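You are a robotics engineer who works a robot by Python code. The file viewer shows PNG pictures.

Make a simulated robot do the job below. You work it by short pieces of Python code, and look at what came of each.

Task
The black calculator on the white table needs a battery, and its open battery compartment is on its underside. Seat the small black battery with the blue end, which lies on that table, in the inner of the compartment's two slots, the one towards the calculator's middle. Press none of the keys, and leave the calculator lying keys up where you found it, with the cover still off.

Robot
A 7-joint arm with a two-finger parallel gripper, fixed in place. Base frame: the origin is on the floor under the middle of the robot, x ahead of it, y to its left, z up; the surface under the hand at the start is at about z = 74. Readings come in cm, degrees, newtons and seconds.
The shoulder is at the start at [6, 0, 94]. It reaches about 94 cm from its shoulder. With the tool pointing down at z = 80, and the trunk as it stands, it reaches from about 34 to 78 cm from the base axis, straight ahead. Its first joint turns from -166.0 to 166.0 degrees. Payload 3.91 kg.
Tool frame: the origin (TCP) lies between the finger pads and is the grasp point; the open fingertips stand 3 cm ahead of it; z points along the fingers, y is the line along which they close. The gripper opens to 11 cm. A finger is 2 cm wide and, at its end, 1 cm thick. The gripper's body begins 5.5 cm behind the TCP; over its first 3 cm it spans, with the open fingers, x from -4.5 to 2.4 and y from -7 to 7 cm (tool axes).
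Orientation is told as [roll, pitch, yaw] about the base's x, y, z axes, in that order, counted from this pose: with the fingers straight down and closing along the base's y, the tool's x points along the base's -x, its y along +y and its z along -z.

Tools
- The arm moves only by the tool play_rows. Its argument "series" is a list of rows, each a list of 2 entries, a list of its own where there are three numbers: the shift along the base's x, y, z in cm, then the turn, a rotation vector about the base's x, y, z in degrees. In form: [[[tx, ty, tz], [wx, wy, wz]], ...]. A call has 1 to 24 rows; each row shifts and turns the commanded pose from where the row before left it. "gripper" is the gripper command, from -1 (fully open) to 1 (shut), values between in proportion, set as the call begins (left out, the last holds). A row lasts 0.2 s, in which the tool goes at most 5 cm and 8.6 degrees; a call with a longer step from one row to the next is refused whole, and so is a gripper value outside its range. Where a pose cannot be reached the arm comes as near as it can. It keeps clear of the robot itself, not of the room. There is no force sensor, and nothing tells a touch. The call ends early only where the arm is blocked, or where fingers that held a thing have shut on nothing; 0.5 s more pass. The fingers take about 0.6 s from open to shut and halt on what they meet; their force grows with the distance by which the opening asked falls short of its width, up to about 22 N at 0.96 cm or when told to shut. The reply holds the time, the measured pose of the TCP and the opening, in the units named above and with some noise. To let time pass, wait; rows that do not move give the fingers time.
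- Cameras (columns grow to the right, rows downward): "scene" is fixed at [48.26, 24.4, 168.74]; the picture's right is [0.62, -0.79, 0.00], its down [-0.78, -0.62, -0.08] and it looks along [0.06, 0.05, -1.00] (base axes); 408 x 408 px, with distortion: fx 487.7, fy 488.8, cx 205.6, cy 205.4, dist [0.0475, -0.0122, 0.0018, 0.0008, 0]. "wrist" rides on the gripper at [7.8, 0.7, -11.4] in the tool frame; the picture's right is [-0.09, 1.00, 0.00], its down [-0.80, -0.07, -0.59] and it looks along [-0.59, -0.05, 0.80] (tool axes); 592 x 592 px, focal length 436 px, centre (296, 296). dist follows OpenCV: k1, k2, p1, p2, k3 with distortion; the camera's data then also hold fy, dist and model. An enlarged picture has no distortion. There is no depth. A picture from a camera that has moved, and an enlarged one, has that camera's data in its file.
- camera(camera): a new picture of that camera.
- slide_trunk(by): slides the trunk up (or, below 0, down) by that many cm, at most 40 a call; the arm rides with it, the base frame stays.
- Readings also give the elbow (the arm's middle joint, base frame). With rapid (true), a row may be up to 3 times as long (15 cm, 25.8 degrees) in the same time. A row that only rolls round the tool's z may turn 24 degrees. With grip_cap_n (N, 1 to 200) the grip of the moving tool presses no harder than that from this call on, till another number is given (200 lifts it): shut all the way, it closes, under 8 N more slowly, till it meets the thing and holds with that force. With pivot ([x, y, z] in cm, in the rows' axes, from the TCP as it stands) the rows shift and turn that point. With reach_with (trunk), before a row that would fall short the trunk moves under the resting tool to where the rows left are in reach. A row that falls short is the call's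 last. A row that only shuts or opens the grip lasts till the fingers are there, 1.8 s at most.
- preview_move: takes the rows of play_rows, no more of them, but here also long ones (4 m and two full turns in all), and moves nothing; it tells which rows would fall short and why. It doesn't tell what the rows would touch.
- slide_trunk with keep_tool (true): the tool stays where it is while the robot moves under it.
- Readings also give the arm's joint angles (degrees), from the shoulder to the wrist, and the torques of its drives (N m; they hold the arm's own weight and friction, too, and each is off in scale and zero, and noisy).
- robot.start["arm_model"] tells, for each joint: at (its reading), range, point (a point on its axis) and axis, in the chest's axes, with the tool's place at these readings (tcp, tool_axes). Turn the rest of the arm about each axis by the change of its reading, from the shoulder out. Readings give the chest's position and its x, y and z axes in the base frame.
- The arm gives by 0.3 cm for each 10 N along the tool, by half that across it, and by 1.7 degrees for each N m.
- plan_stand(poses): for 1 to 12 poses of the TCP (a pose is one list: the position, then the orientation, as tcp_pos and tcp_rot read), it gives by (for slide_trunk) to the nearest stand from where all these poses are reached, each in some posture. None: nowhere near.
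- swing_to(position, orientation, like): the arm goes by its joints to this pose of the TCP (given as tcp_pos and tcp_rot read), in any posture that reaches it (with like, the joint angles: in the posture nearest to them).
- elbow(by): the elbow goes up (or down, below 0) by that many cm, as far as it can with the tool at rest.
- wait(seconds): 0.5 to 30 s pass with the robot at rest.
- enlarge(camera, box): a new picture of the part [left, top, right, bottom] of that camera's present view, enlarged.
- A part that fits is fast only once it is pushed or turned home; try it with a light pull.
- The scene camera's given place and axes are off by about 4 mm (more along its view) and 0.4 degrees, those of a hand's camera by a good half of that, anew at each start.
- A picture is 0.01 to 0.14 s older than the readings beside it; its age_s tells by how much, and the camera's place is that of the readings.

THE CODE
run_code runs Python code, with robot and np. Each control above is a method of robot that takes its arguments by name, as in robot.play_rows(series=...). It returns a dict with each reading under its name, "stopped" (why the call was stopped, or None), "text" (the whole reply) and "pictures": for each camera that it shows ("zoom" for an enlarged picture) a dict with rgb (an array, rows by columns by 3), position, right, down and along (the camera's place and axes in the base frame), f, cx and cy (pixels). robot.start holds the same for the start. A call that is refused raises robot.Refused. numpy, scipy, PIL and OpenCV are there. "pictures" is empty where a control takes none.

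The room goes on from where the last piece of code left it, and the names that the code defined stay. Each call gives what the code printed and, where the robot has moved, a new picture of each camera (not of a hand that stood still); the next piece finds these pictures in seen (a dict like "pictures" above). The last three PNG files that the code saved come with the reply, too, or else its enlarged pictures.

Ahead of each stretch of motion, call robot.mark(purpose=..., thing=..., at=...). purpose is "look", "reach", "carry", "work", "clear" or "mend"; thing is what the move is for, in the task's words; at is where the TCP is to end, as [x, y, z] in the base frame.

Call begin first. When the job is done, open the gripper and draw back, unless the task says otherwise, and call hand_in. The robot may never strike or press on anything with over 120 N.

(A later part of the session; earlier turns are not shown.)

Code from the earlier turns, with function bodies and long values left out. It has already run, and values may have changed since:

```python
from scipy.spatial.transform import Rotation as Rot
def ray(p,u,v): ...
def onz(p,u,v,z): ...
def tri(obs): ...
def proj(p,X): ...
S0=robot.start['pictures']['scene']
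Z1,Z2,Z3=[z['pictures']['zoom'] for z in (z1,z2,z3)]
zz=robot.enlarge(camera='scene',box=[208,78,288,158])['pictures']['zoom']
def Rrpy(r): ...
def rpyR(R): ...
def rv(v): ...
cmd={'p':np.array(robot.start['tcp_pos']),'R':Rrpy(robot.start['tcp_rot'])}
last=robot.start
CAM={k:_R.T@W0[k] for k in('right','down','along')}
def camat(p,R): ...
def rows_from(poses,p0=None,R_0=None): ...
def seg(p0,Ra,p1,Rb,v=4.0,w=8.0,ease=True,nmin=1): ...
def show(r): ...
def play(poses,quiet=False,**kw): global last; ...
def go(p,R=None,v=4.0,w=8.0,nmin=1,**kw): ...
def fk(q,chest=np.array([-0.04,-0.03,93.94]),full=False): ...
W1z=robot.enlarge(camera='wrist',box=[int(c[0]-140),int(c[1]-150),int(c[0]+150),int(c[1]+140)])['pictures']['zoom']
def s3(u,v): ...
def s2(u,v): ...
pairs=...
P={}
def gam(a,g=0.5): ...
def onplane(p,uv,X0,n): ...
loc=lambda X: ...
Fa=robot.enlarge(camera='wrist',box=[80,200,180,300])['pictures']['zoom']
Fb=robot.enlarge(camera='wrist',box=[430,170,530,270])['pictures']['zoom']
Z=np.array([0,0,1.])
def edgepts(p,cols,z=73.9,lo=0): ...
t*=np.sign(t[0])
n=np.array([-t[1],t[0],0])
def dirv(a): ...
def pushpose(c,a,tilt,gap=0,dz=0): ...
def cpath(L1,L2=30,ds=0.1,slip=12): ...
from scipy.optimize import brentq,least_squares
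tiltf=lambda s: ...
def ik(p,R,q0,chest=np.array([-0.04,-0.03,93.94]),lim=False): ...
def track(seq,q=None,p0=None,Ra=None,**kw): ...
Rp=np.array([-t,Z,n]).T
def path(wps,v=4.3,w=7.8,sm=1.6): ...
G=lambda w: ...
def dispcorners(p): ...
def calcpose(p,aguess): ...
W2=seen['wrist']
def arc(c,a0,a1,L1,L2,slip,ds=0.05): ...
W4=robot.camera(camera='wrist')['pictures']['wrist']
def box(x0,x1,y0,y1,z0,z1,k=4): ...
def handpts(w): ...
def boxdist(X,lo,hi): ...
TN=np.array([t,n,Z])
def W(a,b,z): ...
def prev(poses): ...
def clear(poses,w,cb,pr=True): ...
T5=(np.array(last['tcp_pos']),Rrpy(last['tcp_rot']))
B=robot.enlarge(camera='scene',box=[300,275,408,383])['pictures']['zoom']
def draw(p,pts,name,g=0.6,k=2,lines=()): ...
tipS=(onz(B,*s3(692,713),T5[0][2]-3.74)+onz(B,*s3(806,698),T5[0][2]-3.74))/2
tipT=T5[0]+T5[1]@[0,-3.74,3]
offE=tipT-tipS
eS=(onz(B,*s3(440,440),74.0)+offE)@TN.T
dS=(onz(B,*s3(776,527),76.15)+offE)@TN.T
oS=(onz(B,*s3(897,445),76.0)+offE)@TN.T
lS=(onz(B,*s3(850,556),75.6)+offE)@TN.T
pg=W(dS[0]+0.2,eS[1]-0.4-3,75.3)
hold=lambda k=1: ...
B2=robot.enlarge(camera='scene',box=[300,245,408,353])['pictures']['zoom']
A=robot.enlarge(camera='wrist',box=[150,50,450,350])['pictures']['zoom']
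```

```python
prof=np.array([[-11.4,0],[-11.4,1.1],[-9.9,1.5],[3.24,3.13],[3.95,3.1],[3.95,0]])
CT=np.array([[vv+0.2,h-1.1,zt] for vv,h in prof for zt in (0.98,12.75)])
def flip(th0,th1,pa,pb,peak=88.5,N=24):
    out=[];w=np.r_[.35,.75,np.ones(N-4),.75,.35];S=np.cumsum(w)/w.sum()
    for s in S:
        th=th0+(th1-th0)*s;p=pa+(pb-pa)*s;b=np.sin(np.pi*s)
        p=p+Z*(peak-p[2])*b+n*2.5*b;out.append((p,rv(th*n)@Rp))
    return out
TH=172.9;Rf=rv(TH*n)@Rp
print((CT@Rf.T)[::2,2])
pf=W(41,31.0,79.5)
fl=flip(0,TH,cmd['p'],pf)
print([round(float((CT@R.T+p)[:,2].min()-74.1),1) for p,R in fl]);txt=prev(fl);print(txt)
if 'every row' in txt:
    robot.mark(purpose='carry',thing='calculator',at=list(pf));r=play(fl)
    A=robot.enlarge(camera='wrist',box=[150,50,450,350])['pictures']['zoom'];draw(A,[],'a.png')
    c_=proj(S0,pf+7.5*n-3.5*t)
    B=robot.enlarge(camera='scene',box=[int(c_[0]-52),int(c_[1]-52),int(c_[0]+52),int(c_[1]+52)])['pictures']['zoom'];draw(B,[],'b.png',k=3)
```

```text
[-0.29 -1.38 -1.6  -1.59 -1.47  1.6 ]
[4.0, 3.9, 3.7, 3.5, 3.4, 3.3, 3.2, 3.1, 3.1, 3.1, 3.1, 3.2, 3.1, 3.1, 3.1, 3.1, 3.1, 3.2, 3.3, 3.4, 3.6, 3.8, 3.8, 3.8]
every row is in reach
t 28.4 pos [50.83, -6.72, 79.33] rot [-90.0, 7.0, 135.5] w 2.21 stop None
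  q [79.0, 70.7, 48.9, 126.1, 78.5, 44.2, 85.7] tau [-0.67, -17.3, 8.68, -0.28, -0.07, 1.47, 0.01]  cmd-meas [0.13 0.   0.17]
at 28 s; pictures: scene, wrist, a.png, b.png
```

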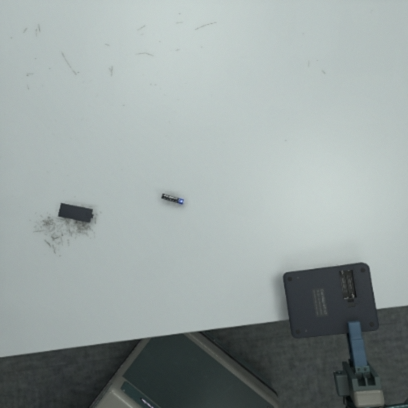

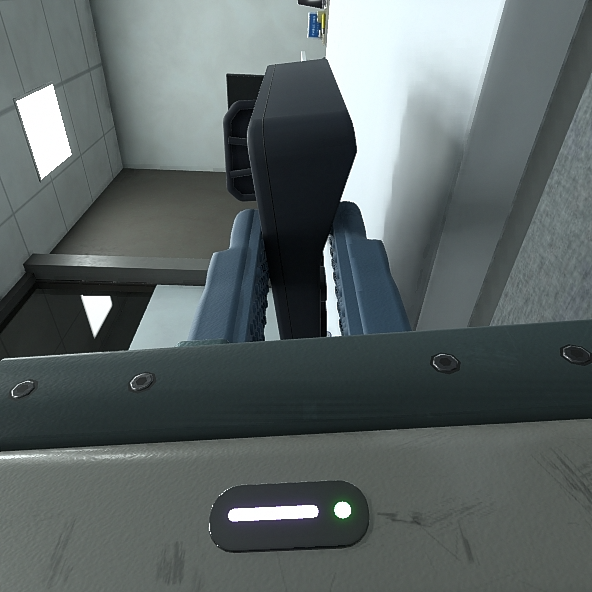

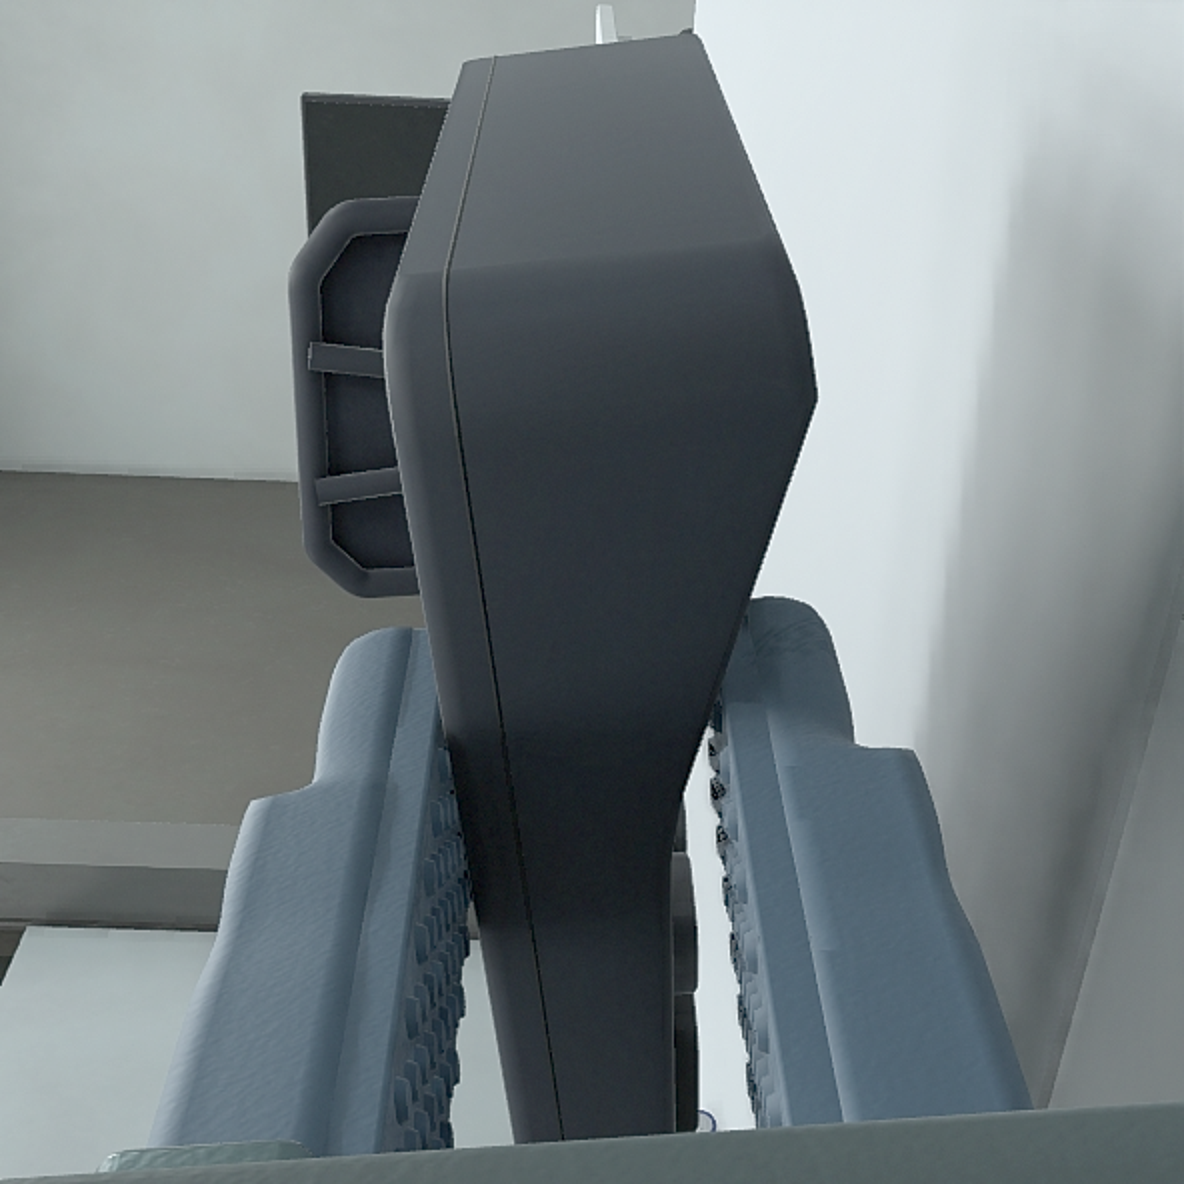

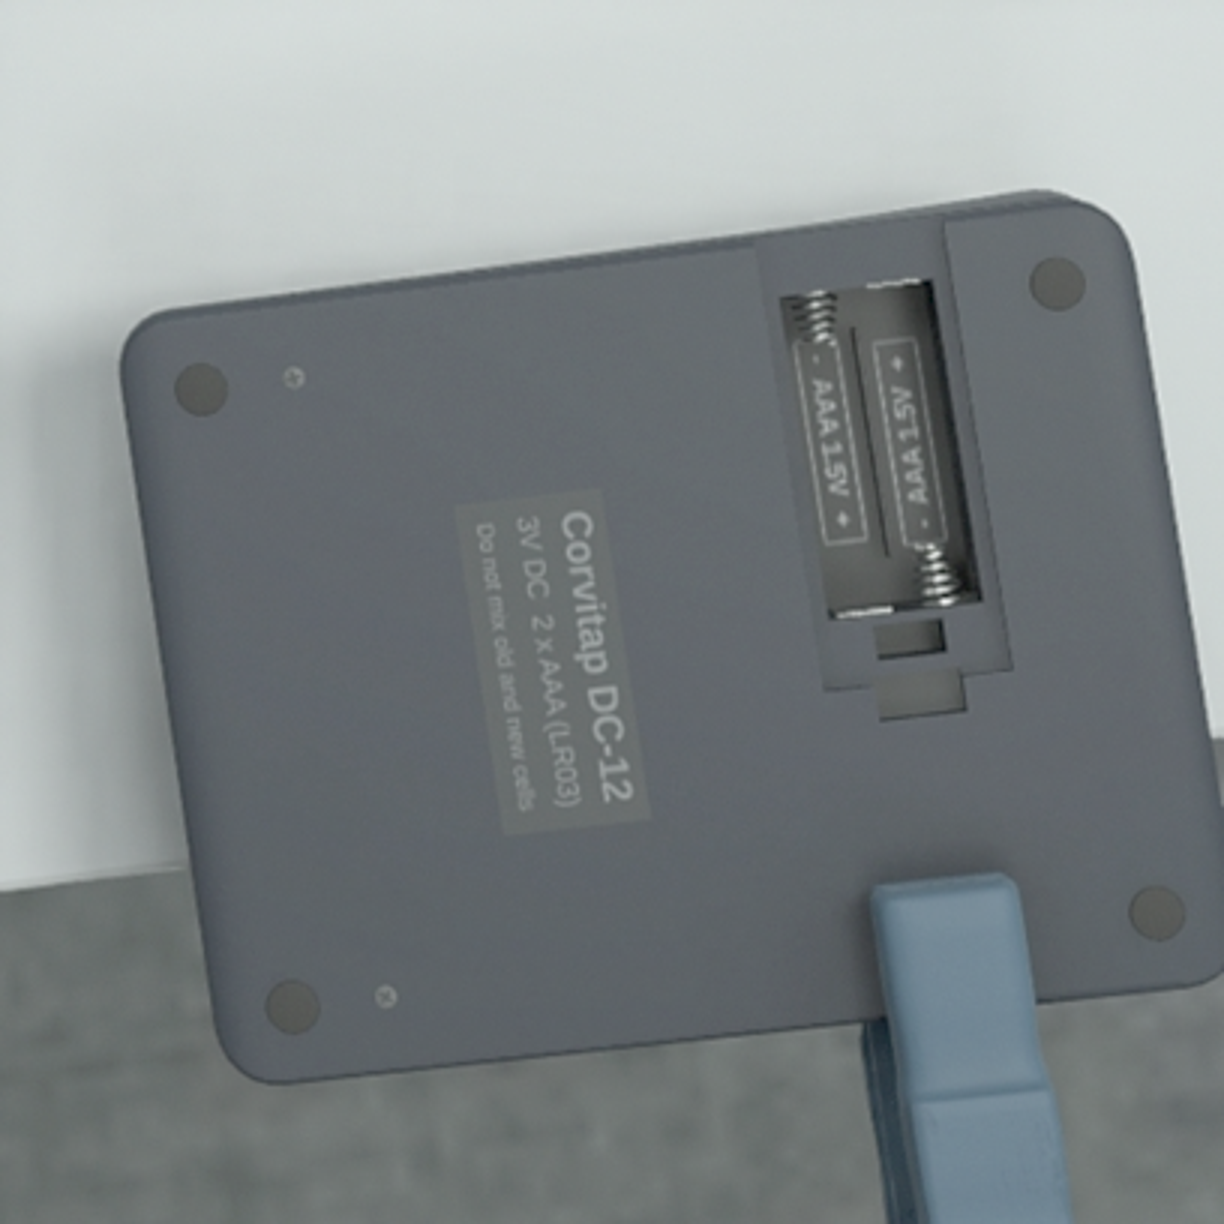

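```python
TH=173.7;Rf=rv(TH*n)@Rp
pd=W(41,30.3,75.95)
robot.mark(purpose='carry',thing='calculator',at=list(pd))
r=go(pd,Rf,v=1.0)
A=robot.enlarge(camera='wrist',box=[200,50,500,350])['pictures']['zoom'];draw(A,[],'a.png')
A2=robot.enlarge(camera='wrist',box=[290,50,410,170])['pictures']['zoom'];draw(A2,[],'b.png')
```

```text
t 29.6 pos [50.42, -7.14, 75.67] rot [-90.0, 6.0, 135.5] w 2.21 stop None
  q [77.9, 74.6, 45.0, 123.5, 75.9, 45.6, 84.9] tau [-0.76, -18.08, 8.8, 0.35, -0.05, 1.39, 0.04]  cmd-meas [ 0.05 -0.08  0.28]
at 30 s; pictures: scene, wrist, a.png, b.png
```

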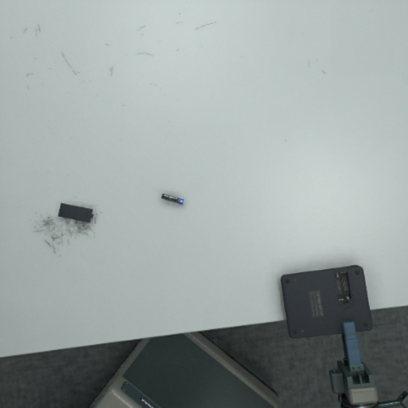

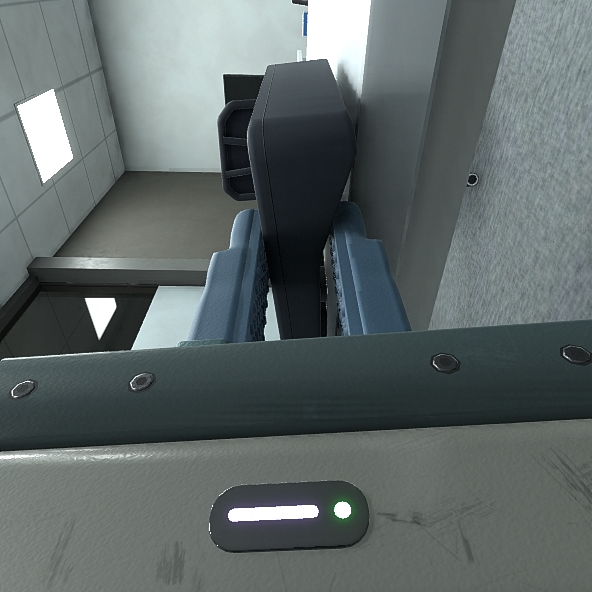

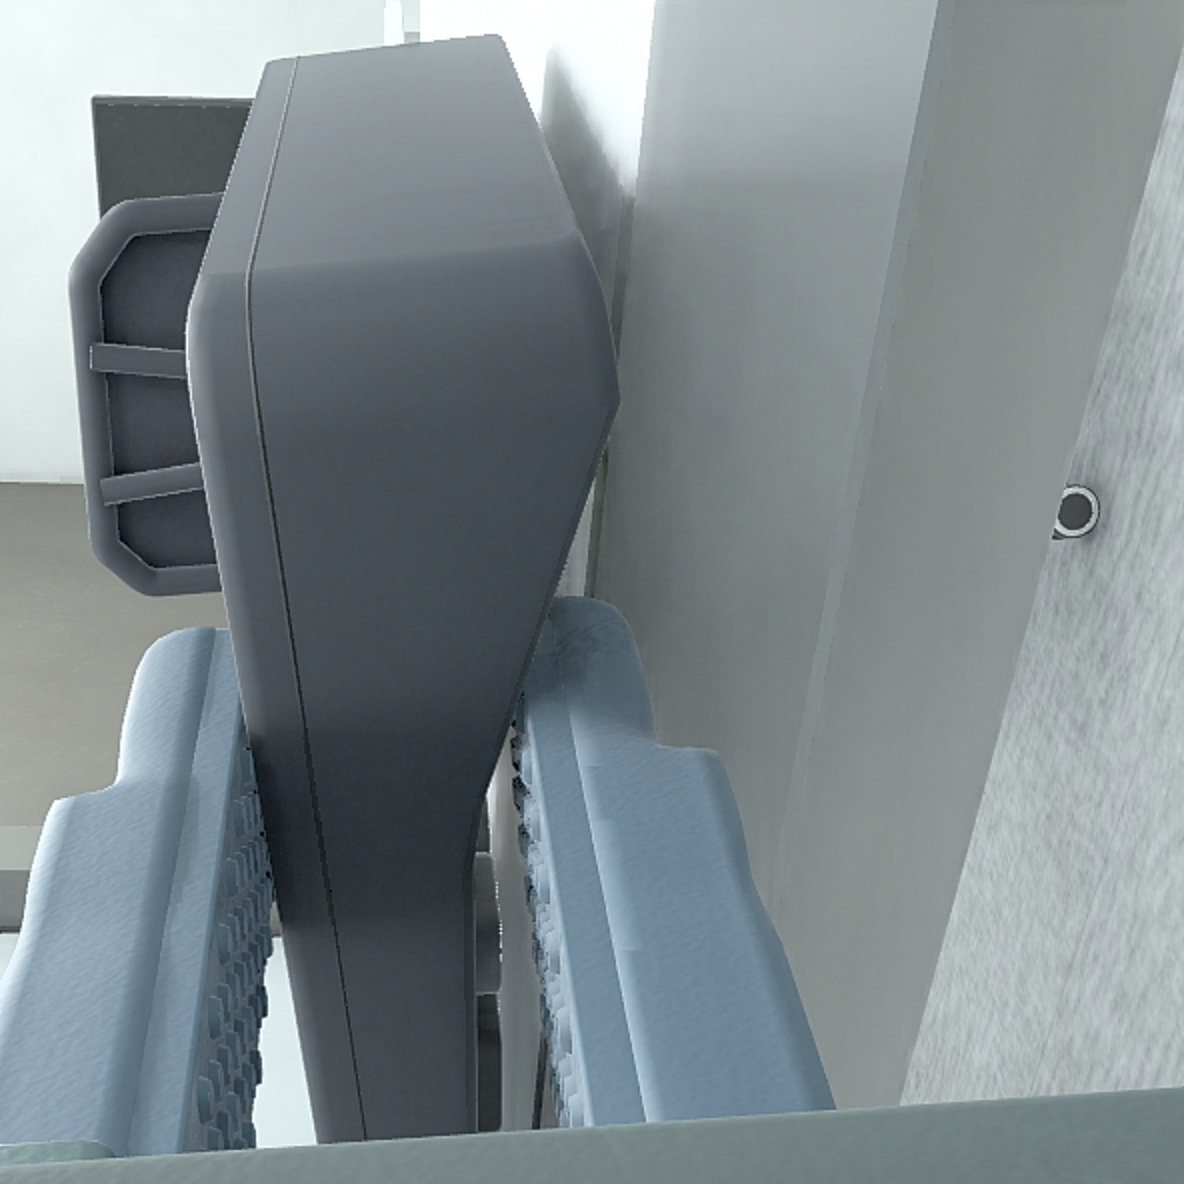

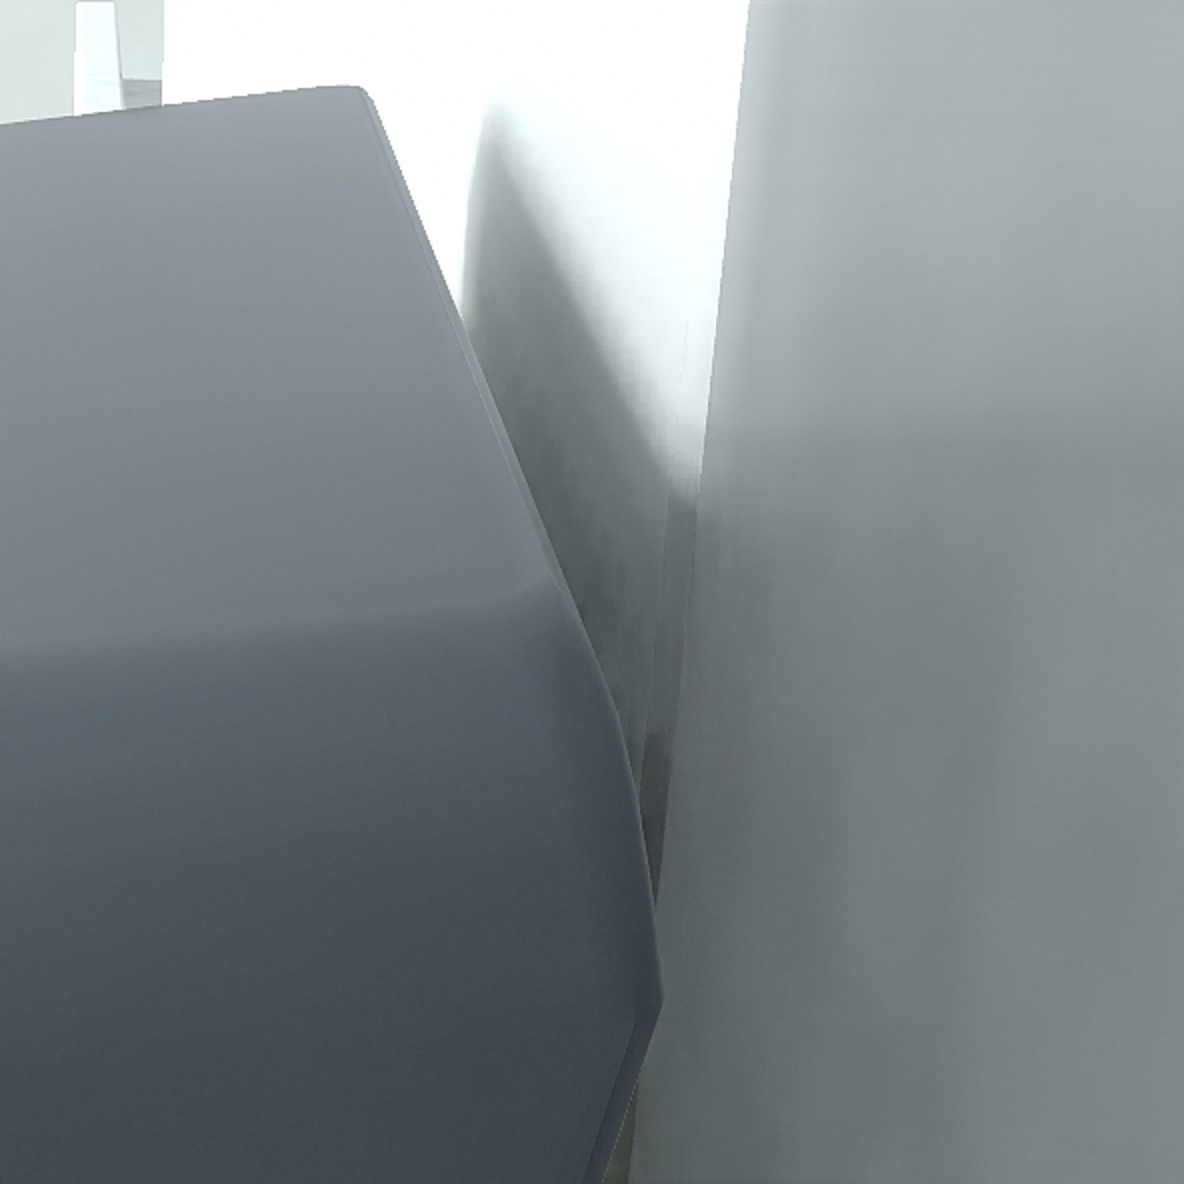

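```python
Tp=np.array(last['tcp_pos']);nl=Tp@n+0.98
print('ridge',onplane(A2,s2(662,1000),n*(nl+0.15),n)@TN.T)
print('table',[onplane(A2,s2(*uv),n*34.35,n)@TN.T for uv in [(668,490),(647,740)]],onplane(A,s2(531,1120),n*34.35,n)@TN.T)
print('far top corner',onplane(A2,s2(372,95),n*(nl+10.9),n)@TN.T,'near',onplane(A2,s2(568,575),n*(nl+0.9),n)@TN.T)
print('seam',[onplane(A,s2(*uv),n*nl,n)@TN.T for uv in [(259,420),(363,1138)]])
```

```text
ridge [44.66 31.45 74.09]
table [array([45.43, 34.35, 73.83]), array([44.61, 34.35, 73.82])] [35.   34.35 73.89]
far top corner [45.49 42.2  74.38] near [45.66 32.2  74.39]
seam [array([44.52, 31.3 , 76.76]), array([37.44, 31.3 , 75.92])]
at 30 s; pictures: none, as the robot has not moved
```

```python
TH=173.5;Rf=rv(TH*n)@Rp;pd=W(41,30.3,75.68)
robot.mark(purpose='carry',thing='calculator',at=list(pd))
r=go(pd,Rf,nmin=2);Td=(np.array(last['tcp_pos']),Rrpy(last['tcp_rot']))
robot.mark(purpose='clear',thing='calculator',at=list(pd))
r=play(hold(1),gripper=G(5.0))
Wrel=robot.camera(camera='wrist')['pictures']['wrist']
Bd=robot.enlarge(camera='scene',box=[272,250,376,354])['pictures']['zoom'];draw(Bd,[],'a.png',k=3)
Bc=robot.enlarge(camera='scene',box=[310,252,378,320])['pictures']['zoom'];draw(Bc,[],'b.png',k=3)
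```

```text
t 30.4 pos [50.34, -7.25, 75.72] rot [-90.1, 6.1, 135.5] w 2.21 stop None
  q [77.8, 74.9, 44.8, 123.3, 75.7, 45.7, 84.8] tau [-0.81, -17.86, 8.21, 0.2, -0.1, 1.19, 0.02]  cmd-meas [ 0.13  0.03 -0.04]
t 30.9 pos [50.34, -7.24, 75.67] rot [-90.0, 6.6, 135.5] w 5.0 stop None
  q [77.8, 75.0, 44.8, 123.2, 75.7, 45.7, 84.2] tau [-0.2, -18.23, 8.18, 0.58, -0.02, 1.06, 0.01]  cmd-meas [0.13 0.02 0.01]
at 31 s; pictures: scene, wrist, a.png, b.png
```

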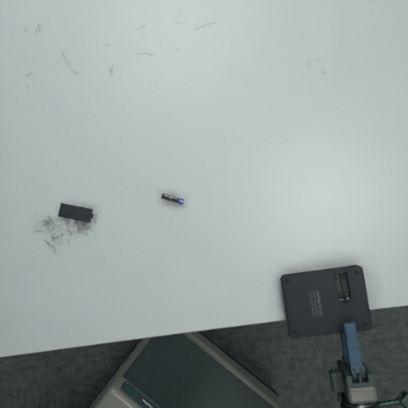

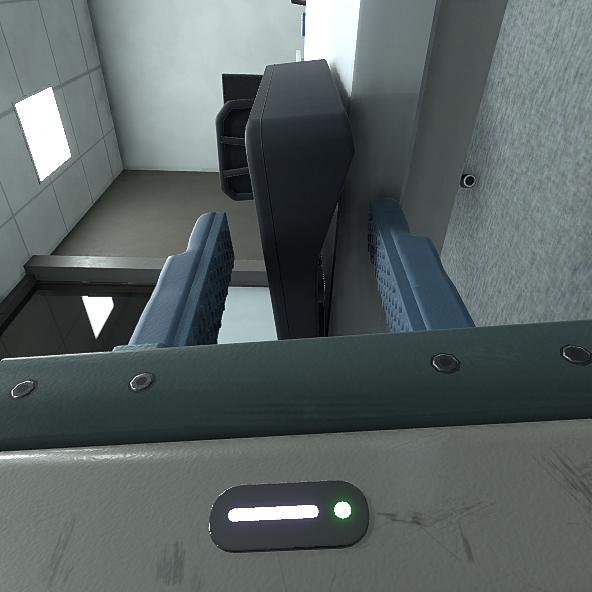

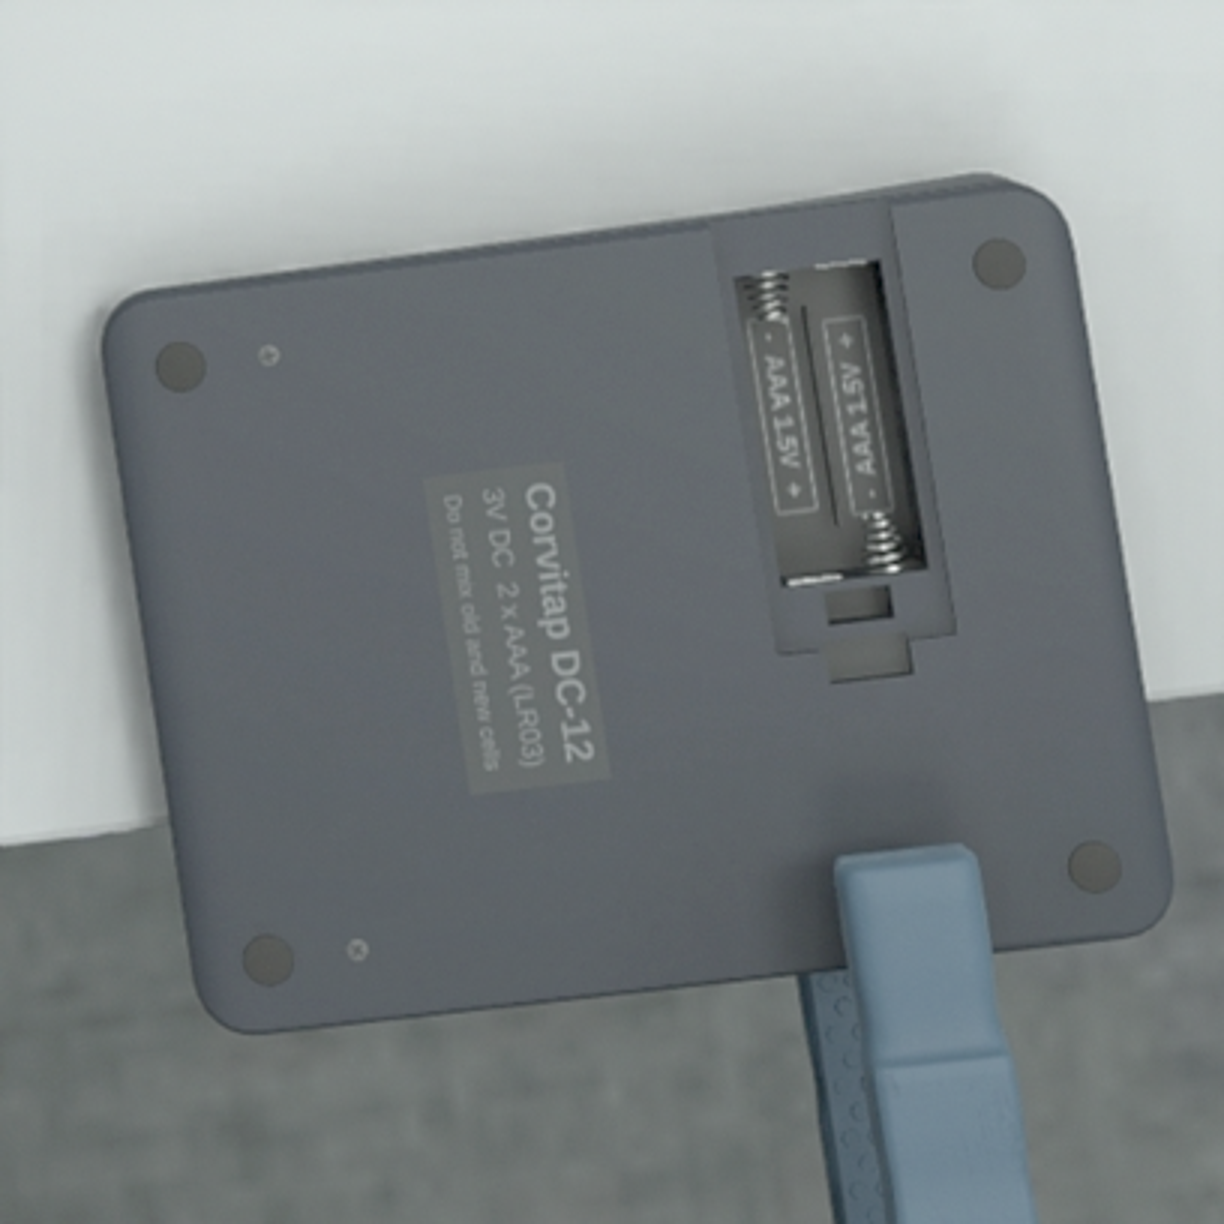

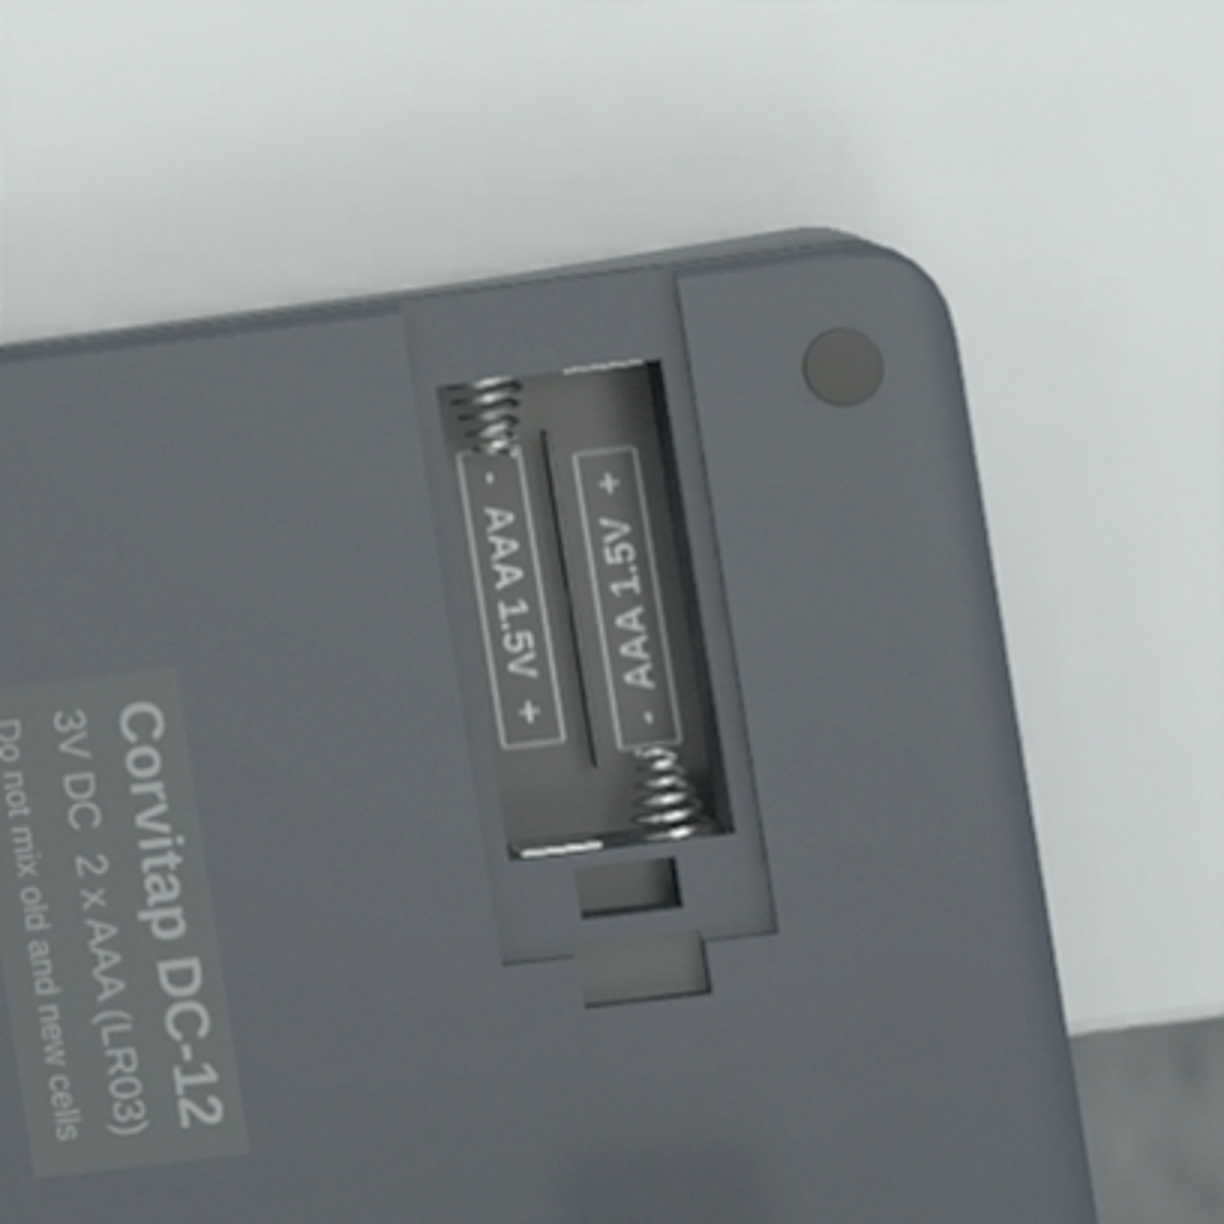

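```python
edge_n=34.25
cb=([29.5,31.3,74],[45.2,43.1,77.3])
plook=W(38,48,84.5);Rlook=Rrpy([0,0,110])
Rm=Rrpy([0,-20,50]);rr=Rot.from_matrix(Rm@Rf.T).as_rotvec(degrees=True)
pa=path([(pd-3.6*n,Rf,2.0),(W(41,27,83),rv(rr*0.25)@Rf),(W(40,38,88),Rm),(plook,Rlook)],w=8.5,sm=1.3)
o=clear(pa,5,cb);txt=prev(pa);print(len(pa),txt)
if o[3:].min()>1.2 and 'every row' in txt:
    robot.mark(purpose='clear',thing='calculator',at=list(plook));r=play(pa)
    W7=robot.camera(camera='wrist')['pictures']['wrist'];T7=(np.array(last['tcp_pos']),Rrpy(last['tcp_rot']))
    def zoomat(p,X,half,cam='wrist'):
        c_=proj(p,X);S=p['rgb'].shape[0];l=int(np.clip(c_[0]-half,0,S-2*half));tp=int(np.clip(c_[1]-half,0,S-2*half))
        return robot.enlarge(camera=cam,box=[l,tp,l+2*half,tp+2*half])['pictures']['zoom']
    C7=zoomat(W7,W(41,39.8,76.5),75);draw(C7,[],'a.png')
```

```text
[[ 1.7  3.6  4.6  4.9  5.8  6.8  6.8  6.7  6.7  6.9  7.3  7.8  8.6  9.4 10.2 10.7 10.3  9.8  9.3  8.9  8.4  8.1  7.7  7.6]
 [ 0.7  0.9  1.6  1.7  1.9  2.4  2.3  2.2  2.5  3.1  3.7  4.4  5.2  6.   6.8  7.3  6.9  6.4  5.9  5.5  5.   4.7  4.4  4.3]]
24 every row is in reach
t 36.2 pos [60.6, 7.37, 84.53] rot [0.2, -0.1, 109.9] w 5.0 stop None
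  q [29.9, 50.6, 60.1, 91.6, 133.2, -66.3, 111.5] tau [0.05, -20.56, 7.67, -5.6, -0.08, -0.02, 0.07]  cmd-meas [ 0.16  0.12 -0.03]
at 36 s; pictures: scene, wrist, a.png
```

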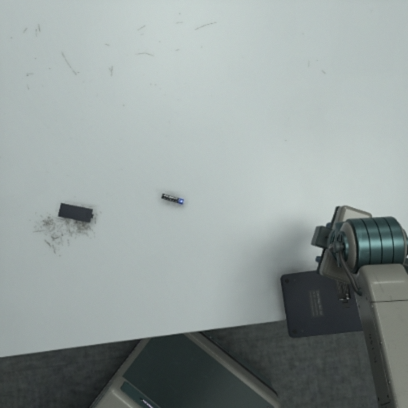

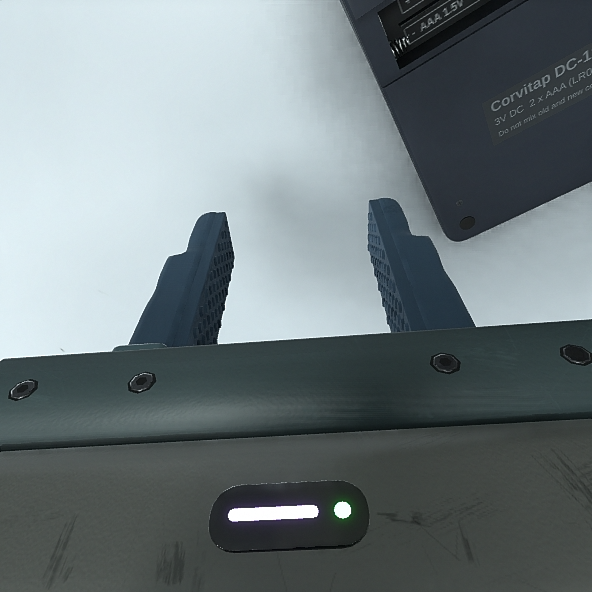

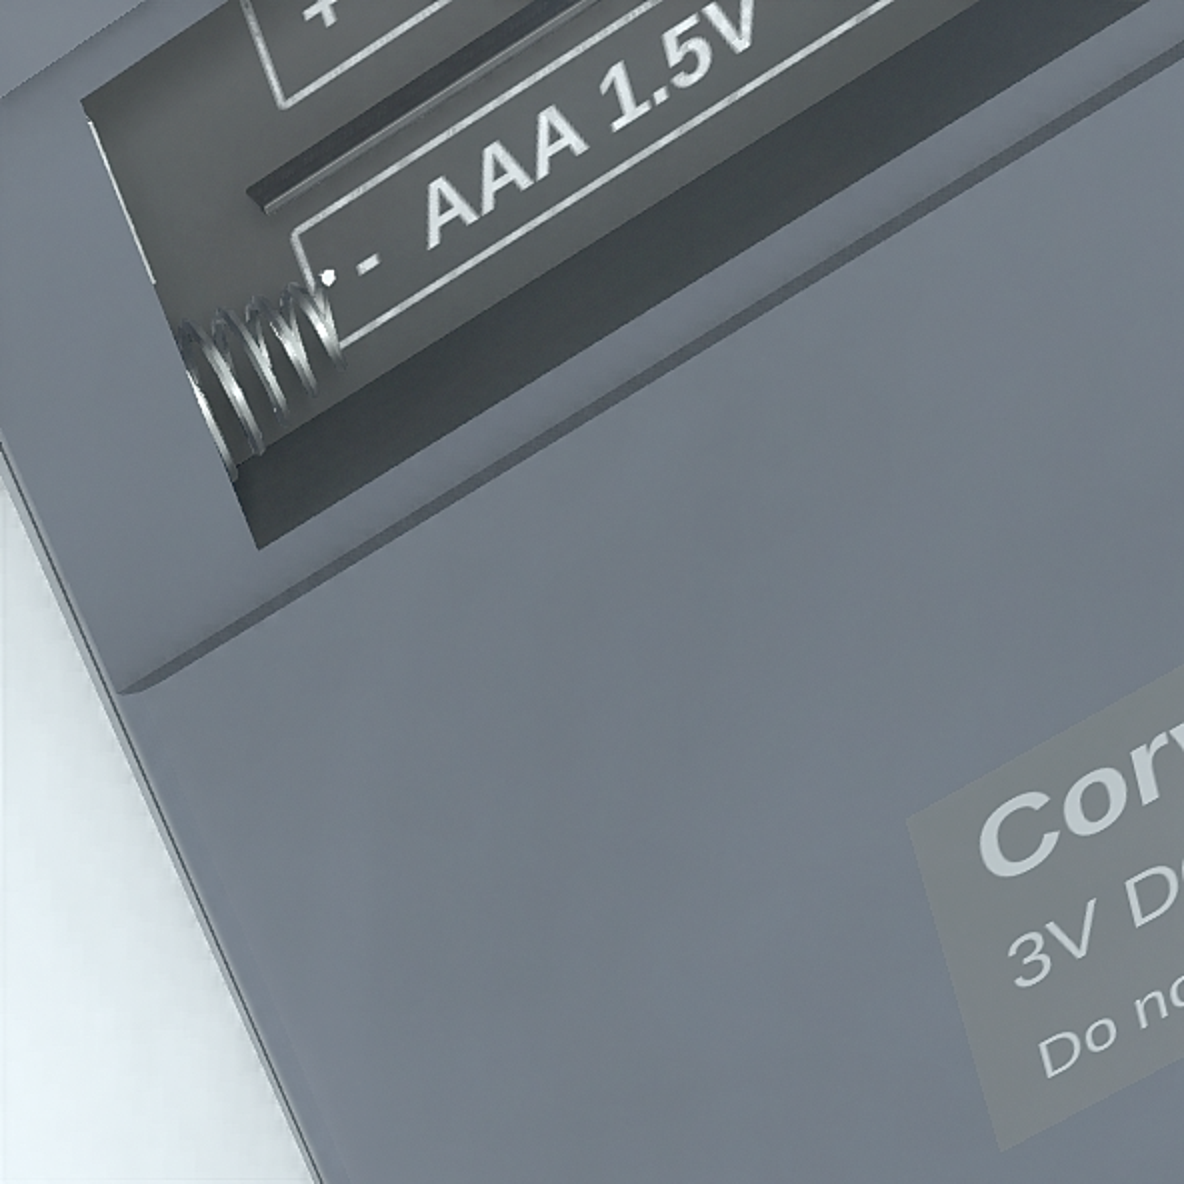

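```python
def corr(p,x):
    M=np.array([p['right'],p['down'],p['along']],float).T;q=dict(p);q['position']=np.array(p['position'])+M@x[:3];M2=M@rv(x[3:6])
    q['right'],q['down'],q['along']=M2.T;return q
def order(p,cs,Xs): return [cs[np.argmin(np.linalg.norm(cs-proj(p,X),axis=1))] for X in Xs]
tracks={}  # name -> list of (view id, picture, uv)
tracks['plus']=[('S',Z2,(249,216)),('0',Z3,(222,358))]
for k,(a,b) in pairs.items(): tracks[k]=[('S',zz,s3(*a)),('1',W1z,s2(*b))]
ks=['dBL','dTL','dTR','dBR']
for k,c_ in zip(ks,order(W2,dispcorners(W2),[P[k] for k in ks])): tracks[k].append(('2',W2,tuple(c_)))
c4=order(W4,dispcorners(W4),[W(45,32.4,76.1),W(42.8,32.4,76.9)])
tracks['eBL']=[('S',B_:=None,None)] if False else None
del tracks['eBL']
Bold=dict(B2);Bold['cy']=B2['cy']-30*408/108   # the view with box top 275
tracks['eBL']=[('S',Bold,s3(776,527)),('4',W4,tuple(c4[0]))];tracks['eTL']=[('S',Bold,s3(656,555)),('4',W4,tuple(c4[1]))]
for k,pS_,a,b in [('cFI',Bc,(437,386),(258,549)),('cFO',Bc,(660,359),(80,100)),('lab1',Bd,(564,462),(907,820)),('lab2',Bd,(424,478),(1001,1151)),('oI',Bc,(520,446),(295,234)),('oO',Bc,(574,453),(285,106)),('minus',Bc,(490,479),(368,265))]:
    tracks[k]=[('S',pS_,s3(*a)),('7',C7,s2(*b))]
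tracks['foot']=[('S',Bd,s3(181,367)),('7',W7,(467,222))]
T1=(np.array([55.84,43.83,82.81]),Rrpy([-0.2,-35.9,-21.8]))
def intool(p): 
    q=dict(p);q.update({k:CAM[k] for k in CAM});return q
tipobs=[(intool(Fa),(381,109),(1,-1)),(intool(Fa),(467,381),(-1,-1)),(intool(Fb),(738-592,134),(1,1)),(intool(Fb),(700-592,422),(-1,1))]
sobs=[(Bold,s3(692,713),T5,(1,-3.74)),(Bold,s3(806,698),T5,(-1,-3.74))]
names=list(tracks);views=['0','1','2','4','7']
def pj(p,X): return proj(p,X)-0.5
def unpack(x): return x[:6],x[6:12],x[12],dict(zip(views,x[13:13+6*len(views)].reshape(-1,6))),dict(zip(names,x[13+6*len(views):].reshape(-1,3)))
def res(x):
    xs,xw,gp,xv,X=unpack(x);r=[xs/[.4,.4,.7,.4,.4,.4],xw/[.22,.22,.3,.25,.25,.25],[(gp-0.04)/0.04]]+[e/[.04,.04,.04,.1,.1,.1] for e in xv.values()]
    for k in names:
        for vid,p,uv in tracks[k]:
            q=corr(p,xs if vid=='S' else xw+xv[vid]);r.append((pj(q,X[k])-uv)/(0.6 if vid=='S' else 1.0))
    for p,uv,(sx,sy) in tipobs: r.append((pj(corr(p,xw),[sx,sy*(5.49+gp),3])-uv)/4)
    for p,uv,T,(sx,y) in sobs: r.append((pj(corr(p,xs),T[0]+T[1]@[sx,y,3])-uv)/1.5)
    return np.concatenate(r)
x0_=np.r_[np.zeros(13+6*len(views)),np.concatenate([tri([(p,*uv) for _,p,uv in tracks[k]])[0] for k in names])]
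sol=least_squares(res,x0_,loss='soft_l1',max_nfev=40);XS,XW,gp,xv,XX=unpack(sol.x)
print(XS,XW,gp,sol.cost,np.abs(sol.fun).max());print(xv)
for k in names: print(k,XX[k],XX[k]@TN.T)
print([pj(corr(p,XW),[sx,sy*(5.49+gp),3])-uv for p,uv,(sx,sy) in tipobs])
```

```text
[-0.08  0.4   0.24 -0.07 -0.11  0.35] [-0.03  0.19  0.05  0.21 -0.04  0.05] 0.0663426284427893 12.919788070653365 2.0263169886332584
{'0': array([-0.  , -0.  , -0.  ,  0.  , -0.01,  0.  ]), '1': array([ 0.01, -0.03,  0.01,  0.2 ,  0.02, -0.  ]), '2': array([-0.01,  0.01, -0.03, -0.01, -0.01,  0.01]), '4': array([-0.  ,  0.  ,  0.  , -0.  , -0.01, -0.01]), '7': array([-0.05,  0.02,  0.02, -0.07, -0.06, -0.07])}
plus [51.06 32.82 75.02] [13.31 59.22 75.02]
dBL [69.28 37.67 76.16] [22.88 75.47 76.16]
dTL [70.89 39.17 76.94] [22.97 77.66 76.94]
dTR [77.89 31.67 76.91] [33.22 77.24 76.91]
dBR [76.27 30.17 76.05] [33.12 75.04 76.05]
OFF [68.03 35.18 76.02] [23.73 72.81 76.02]
7 [66.91 34.15 75.93] [23.66 71.3  75.93]
4 [65.67 32.99 75.82] [23.59 69.6  75.82]
1 [64.46 31.86 75.71] [23.53 67.94 75.71]
ON [74.67 30.   76.01] [32.1  73.79 76.01]
9 [69.73 31.1  75.91] [27.81 71.11 75.91]
3 [67.26 28.8  75.73] [27.66 67.74 75.73]
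eBL [54.74 -8.4  76.02] [44.88 32.45 76.02]
eTL [53.14 -6.84 76.82] [42.64 32.44 76.82]
cFI [57.93  1.87 76.14] [39.93 42.01 76.14]
cFO [59.56  0.27 76.32] [42.21 42.01 76.32]
lab1 [53.97  2.22 76.03] [36.86 39.48 76.03]
lab2 [52.41  3.75 75.75] [34.69 39.47 75.75]
oI [58.07  0.56 75.12] [40.95 41.17 75.12]
oO [58.34  0.05 75.12] [41.5  41.   75.12]
minus [57.62  0.59 75.04] [40.61 40.88 75.04]
foot [51.45  7.76 75.28] [31.18 41.66 75.28]
[array([-0.46, -3.7 ]), array([ 2.38, -0.04]), array([ 1.28, -0.56]), array([-0.81,  7.62])]
at 36 s; pictures: none, as the robot has not moved
```

```python
def cS(p):
    q=corr(p,XS);q['cx']=p['cx']-.5;q['cy']=p['cy']-.5;return q
def cW(p):
    q=corr(p,XW);q['cx']=p['cx']-.5;q['cy']=p['cy']-.5;return q
bm=onz(cS(Z2),131,185,74.5);bp=onz(cS(Z2),263,223,74.5);bd=(bm-bp)/np.linalg.norm(bm-bp);byaw=np.degrees(np.arctan2(bd[1],bd[0]));print(bm,bp,np.linalg.norm(bm-bp),byaw)
for k,uv,z in [('NI',(509,860),76.12),('NO',(735,832),76.38),('FI',(437,386),76.12),('FO',(660,359),76.38),('sprtip',(493,455),75.62),('plate',(562,846),76.1),('side',(540,290),76.25),('rec',(503,966),76.25)]: print(k,onz(cS(Bc),*s3(*uv),z)@TN.T)
Rb=Rrpy([0,-12,byaw]);corner=bp+0.25*bd-0.27*Z;pb=corner-Rb@[1,0,3]
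ph=pb+2.6*Z
pa=path([(ph+3*Z+2*t,Rb),(ph,Rb,2.5)]);txt=prev(pa);print(txt)
robot.mark(purpose='reach',thing='battery',at=list(ph))
r=play(pa,gripper=G(3.0))
W8=robot.camera(camera='wrist')['pictures']['wrist'];T8=(np.array(last['tcp_pos']),Rrpy(last['tcp_rot']))
C8=zoomat(W8,(bm+bp)/2,80);draw(cW(C8),[bm,bp,bm+0.525*Z,bp+0.1*bd+0.525*Z],'a.png',g=0.8)
```

```text
[49.53 36.49 74.5 ] [51.18 32.37 74.5 ] 4.436229431059353 111.82466744561692
NI [39.95 37.11 76.12]
NO [42.23 37.13 76.38]
FI [39.94 42.01 76.12]
FO [42.2  42.01 76.38]
sprtip [40.53 41.18 75.62]
plate [40.52 37.17 76.1 ]
side [41.11 42.86 76.25]
rec [39.7  36.07 76.25]
every row is in reach
t 38.7 pos [50.9, 32.87, 79.94] rot [-0.1, -12.1, 111.7] w 3.0 stop None
  q [6.8, 56.3, 61.2, 94.8, 135.1, -54.7, 133.9] tau [-0.6, -20.39, 8.22, -5.55, 0.09, 0.01, -0.02]  cmd-meas [0.05 0.06 0.03]
at 39 s; pictures: scene, wrist, a.png
```

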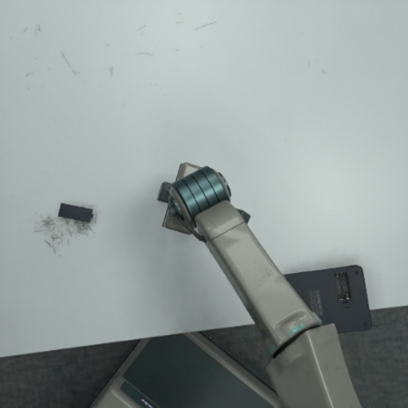

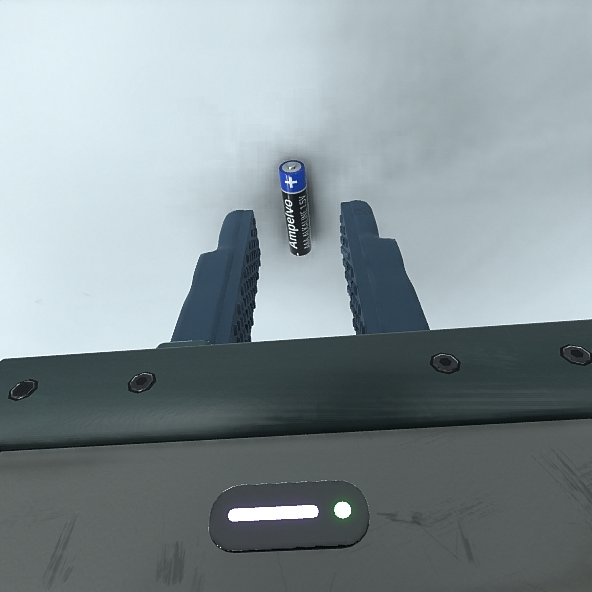

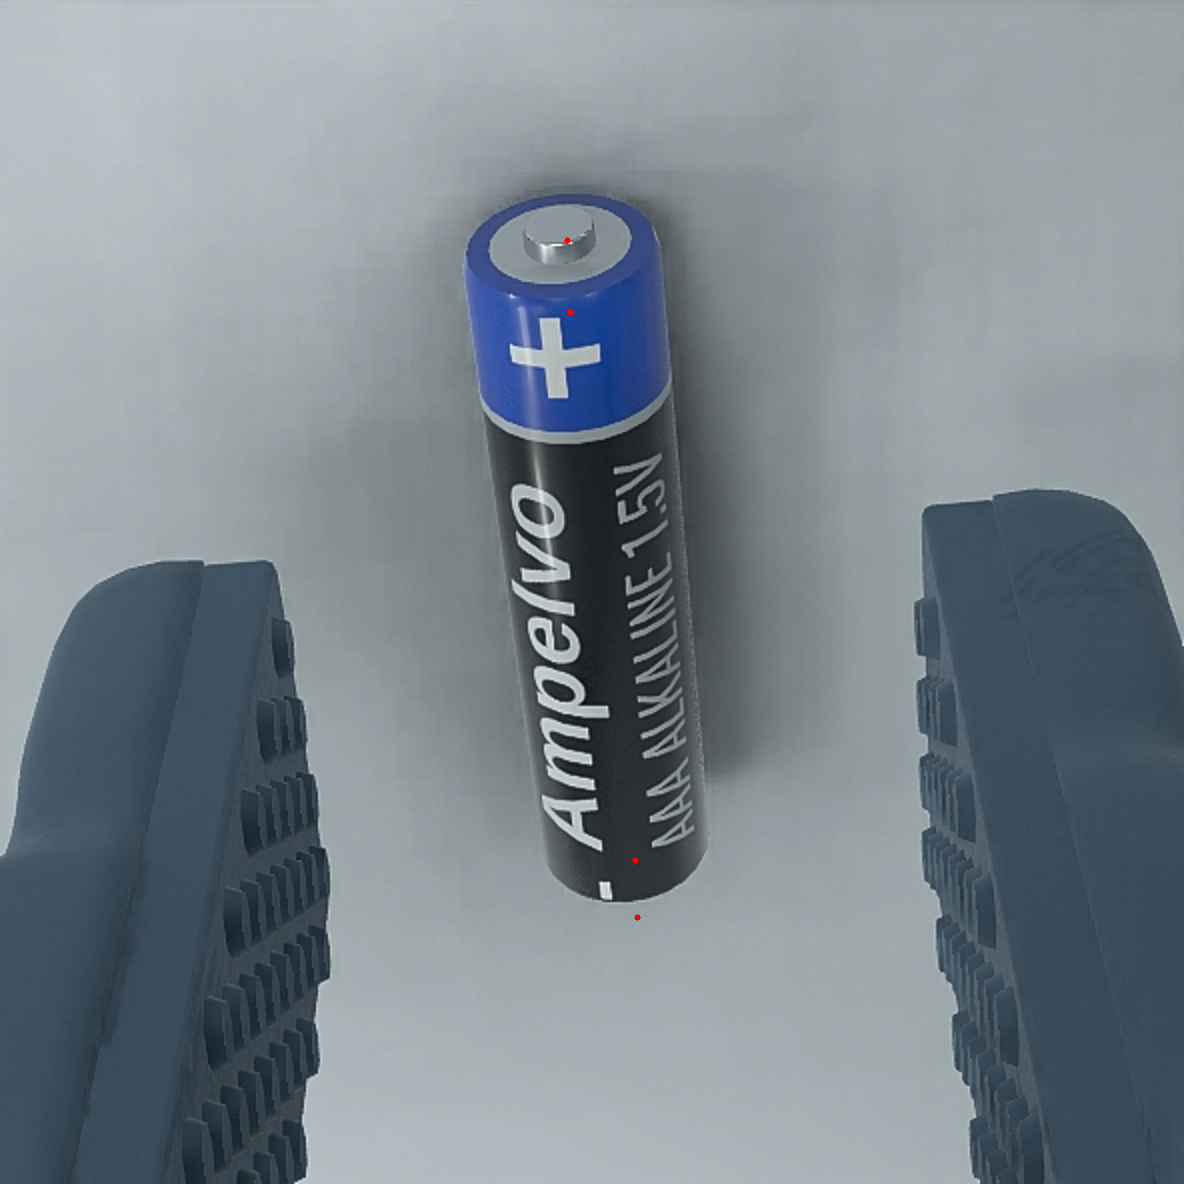

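```python
bp2=onz(cW(C8),*s2(560,224),74.47);print(bp2-bp)
corner=bp2+0.25*bd-0.30*Z;pb=corner-Rb@[1,0,3]
robot.mark(purpose='reach',thing='battery',at=list(pb))
r=go(pb,Rb,v=1.0)
r=play(hold(1),gripper=1,grip_cap_n=12)
Tb=(np.array(last['tcp_pos']),Rrpy(last['tcp_rot']))
BOX=[225,160,385,320]
Cg=robot.enlarge(camera='wrist',box=BOX)['pictures']['zoom'];draw(cW(Cg),[bp2],'a.png',g=0.8)
if 0.8<last['grip_width']<1.15:
    robot.mark(purpose='carry',thing='battery',at=list(pb+3*Z))
    r=go(pb+3*Z,Rb,v=1.5)
    Ch=robot.enlarge(camera='wrist',box=BOX)['pictures']['zoom'];draw(cW(Ch),[],'b.png',g=0.8)
```

```text
[ 0.05 -0.06 -0.03]
t 39.9 pos [50.86, 32.92, 77.28] rot [-0.1, -12.1, 111.6] w 3.0 stop None
  q [5.8, 58.2, 59.0, 95.4, 133.4, -52.0, 134.6] tau [-0.76, -20.27, 7.95, -4.57, -0.03, 0.14, 0.05]  cmd-meas [ 0.15 -0.05  0.03]
t 41.1 pos [50.91, 32.83, 77.24] rot [-0.1, -12.1, 111.7] w 0.98 stop None
  q [5.8, 58.1, 58.9, 95.5, 133.3, -51.8, 134.6] tau [-0.07, -21.1, 8.13, -4.58, -0.02, 0.12, 0.06]  cmd-meas [0.1  0.04 0.07]
t 42.4 pos [50.76, 32.91, 80.23] rot [-0.1, -12.1, 111.6] w 1.02 stop None
  q [6.7, 55.8, 61.1, 94.7, 135.8, -54.8, 133.6] tau [-0.83, -20.81, 8.25, -5.01, 0.09, 0.09, 0.01]  cmd-meas [ 0.25 -0.04  0.08]
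at 42 s; pictures: scene, wrist, a.png, b.png
```

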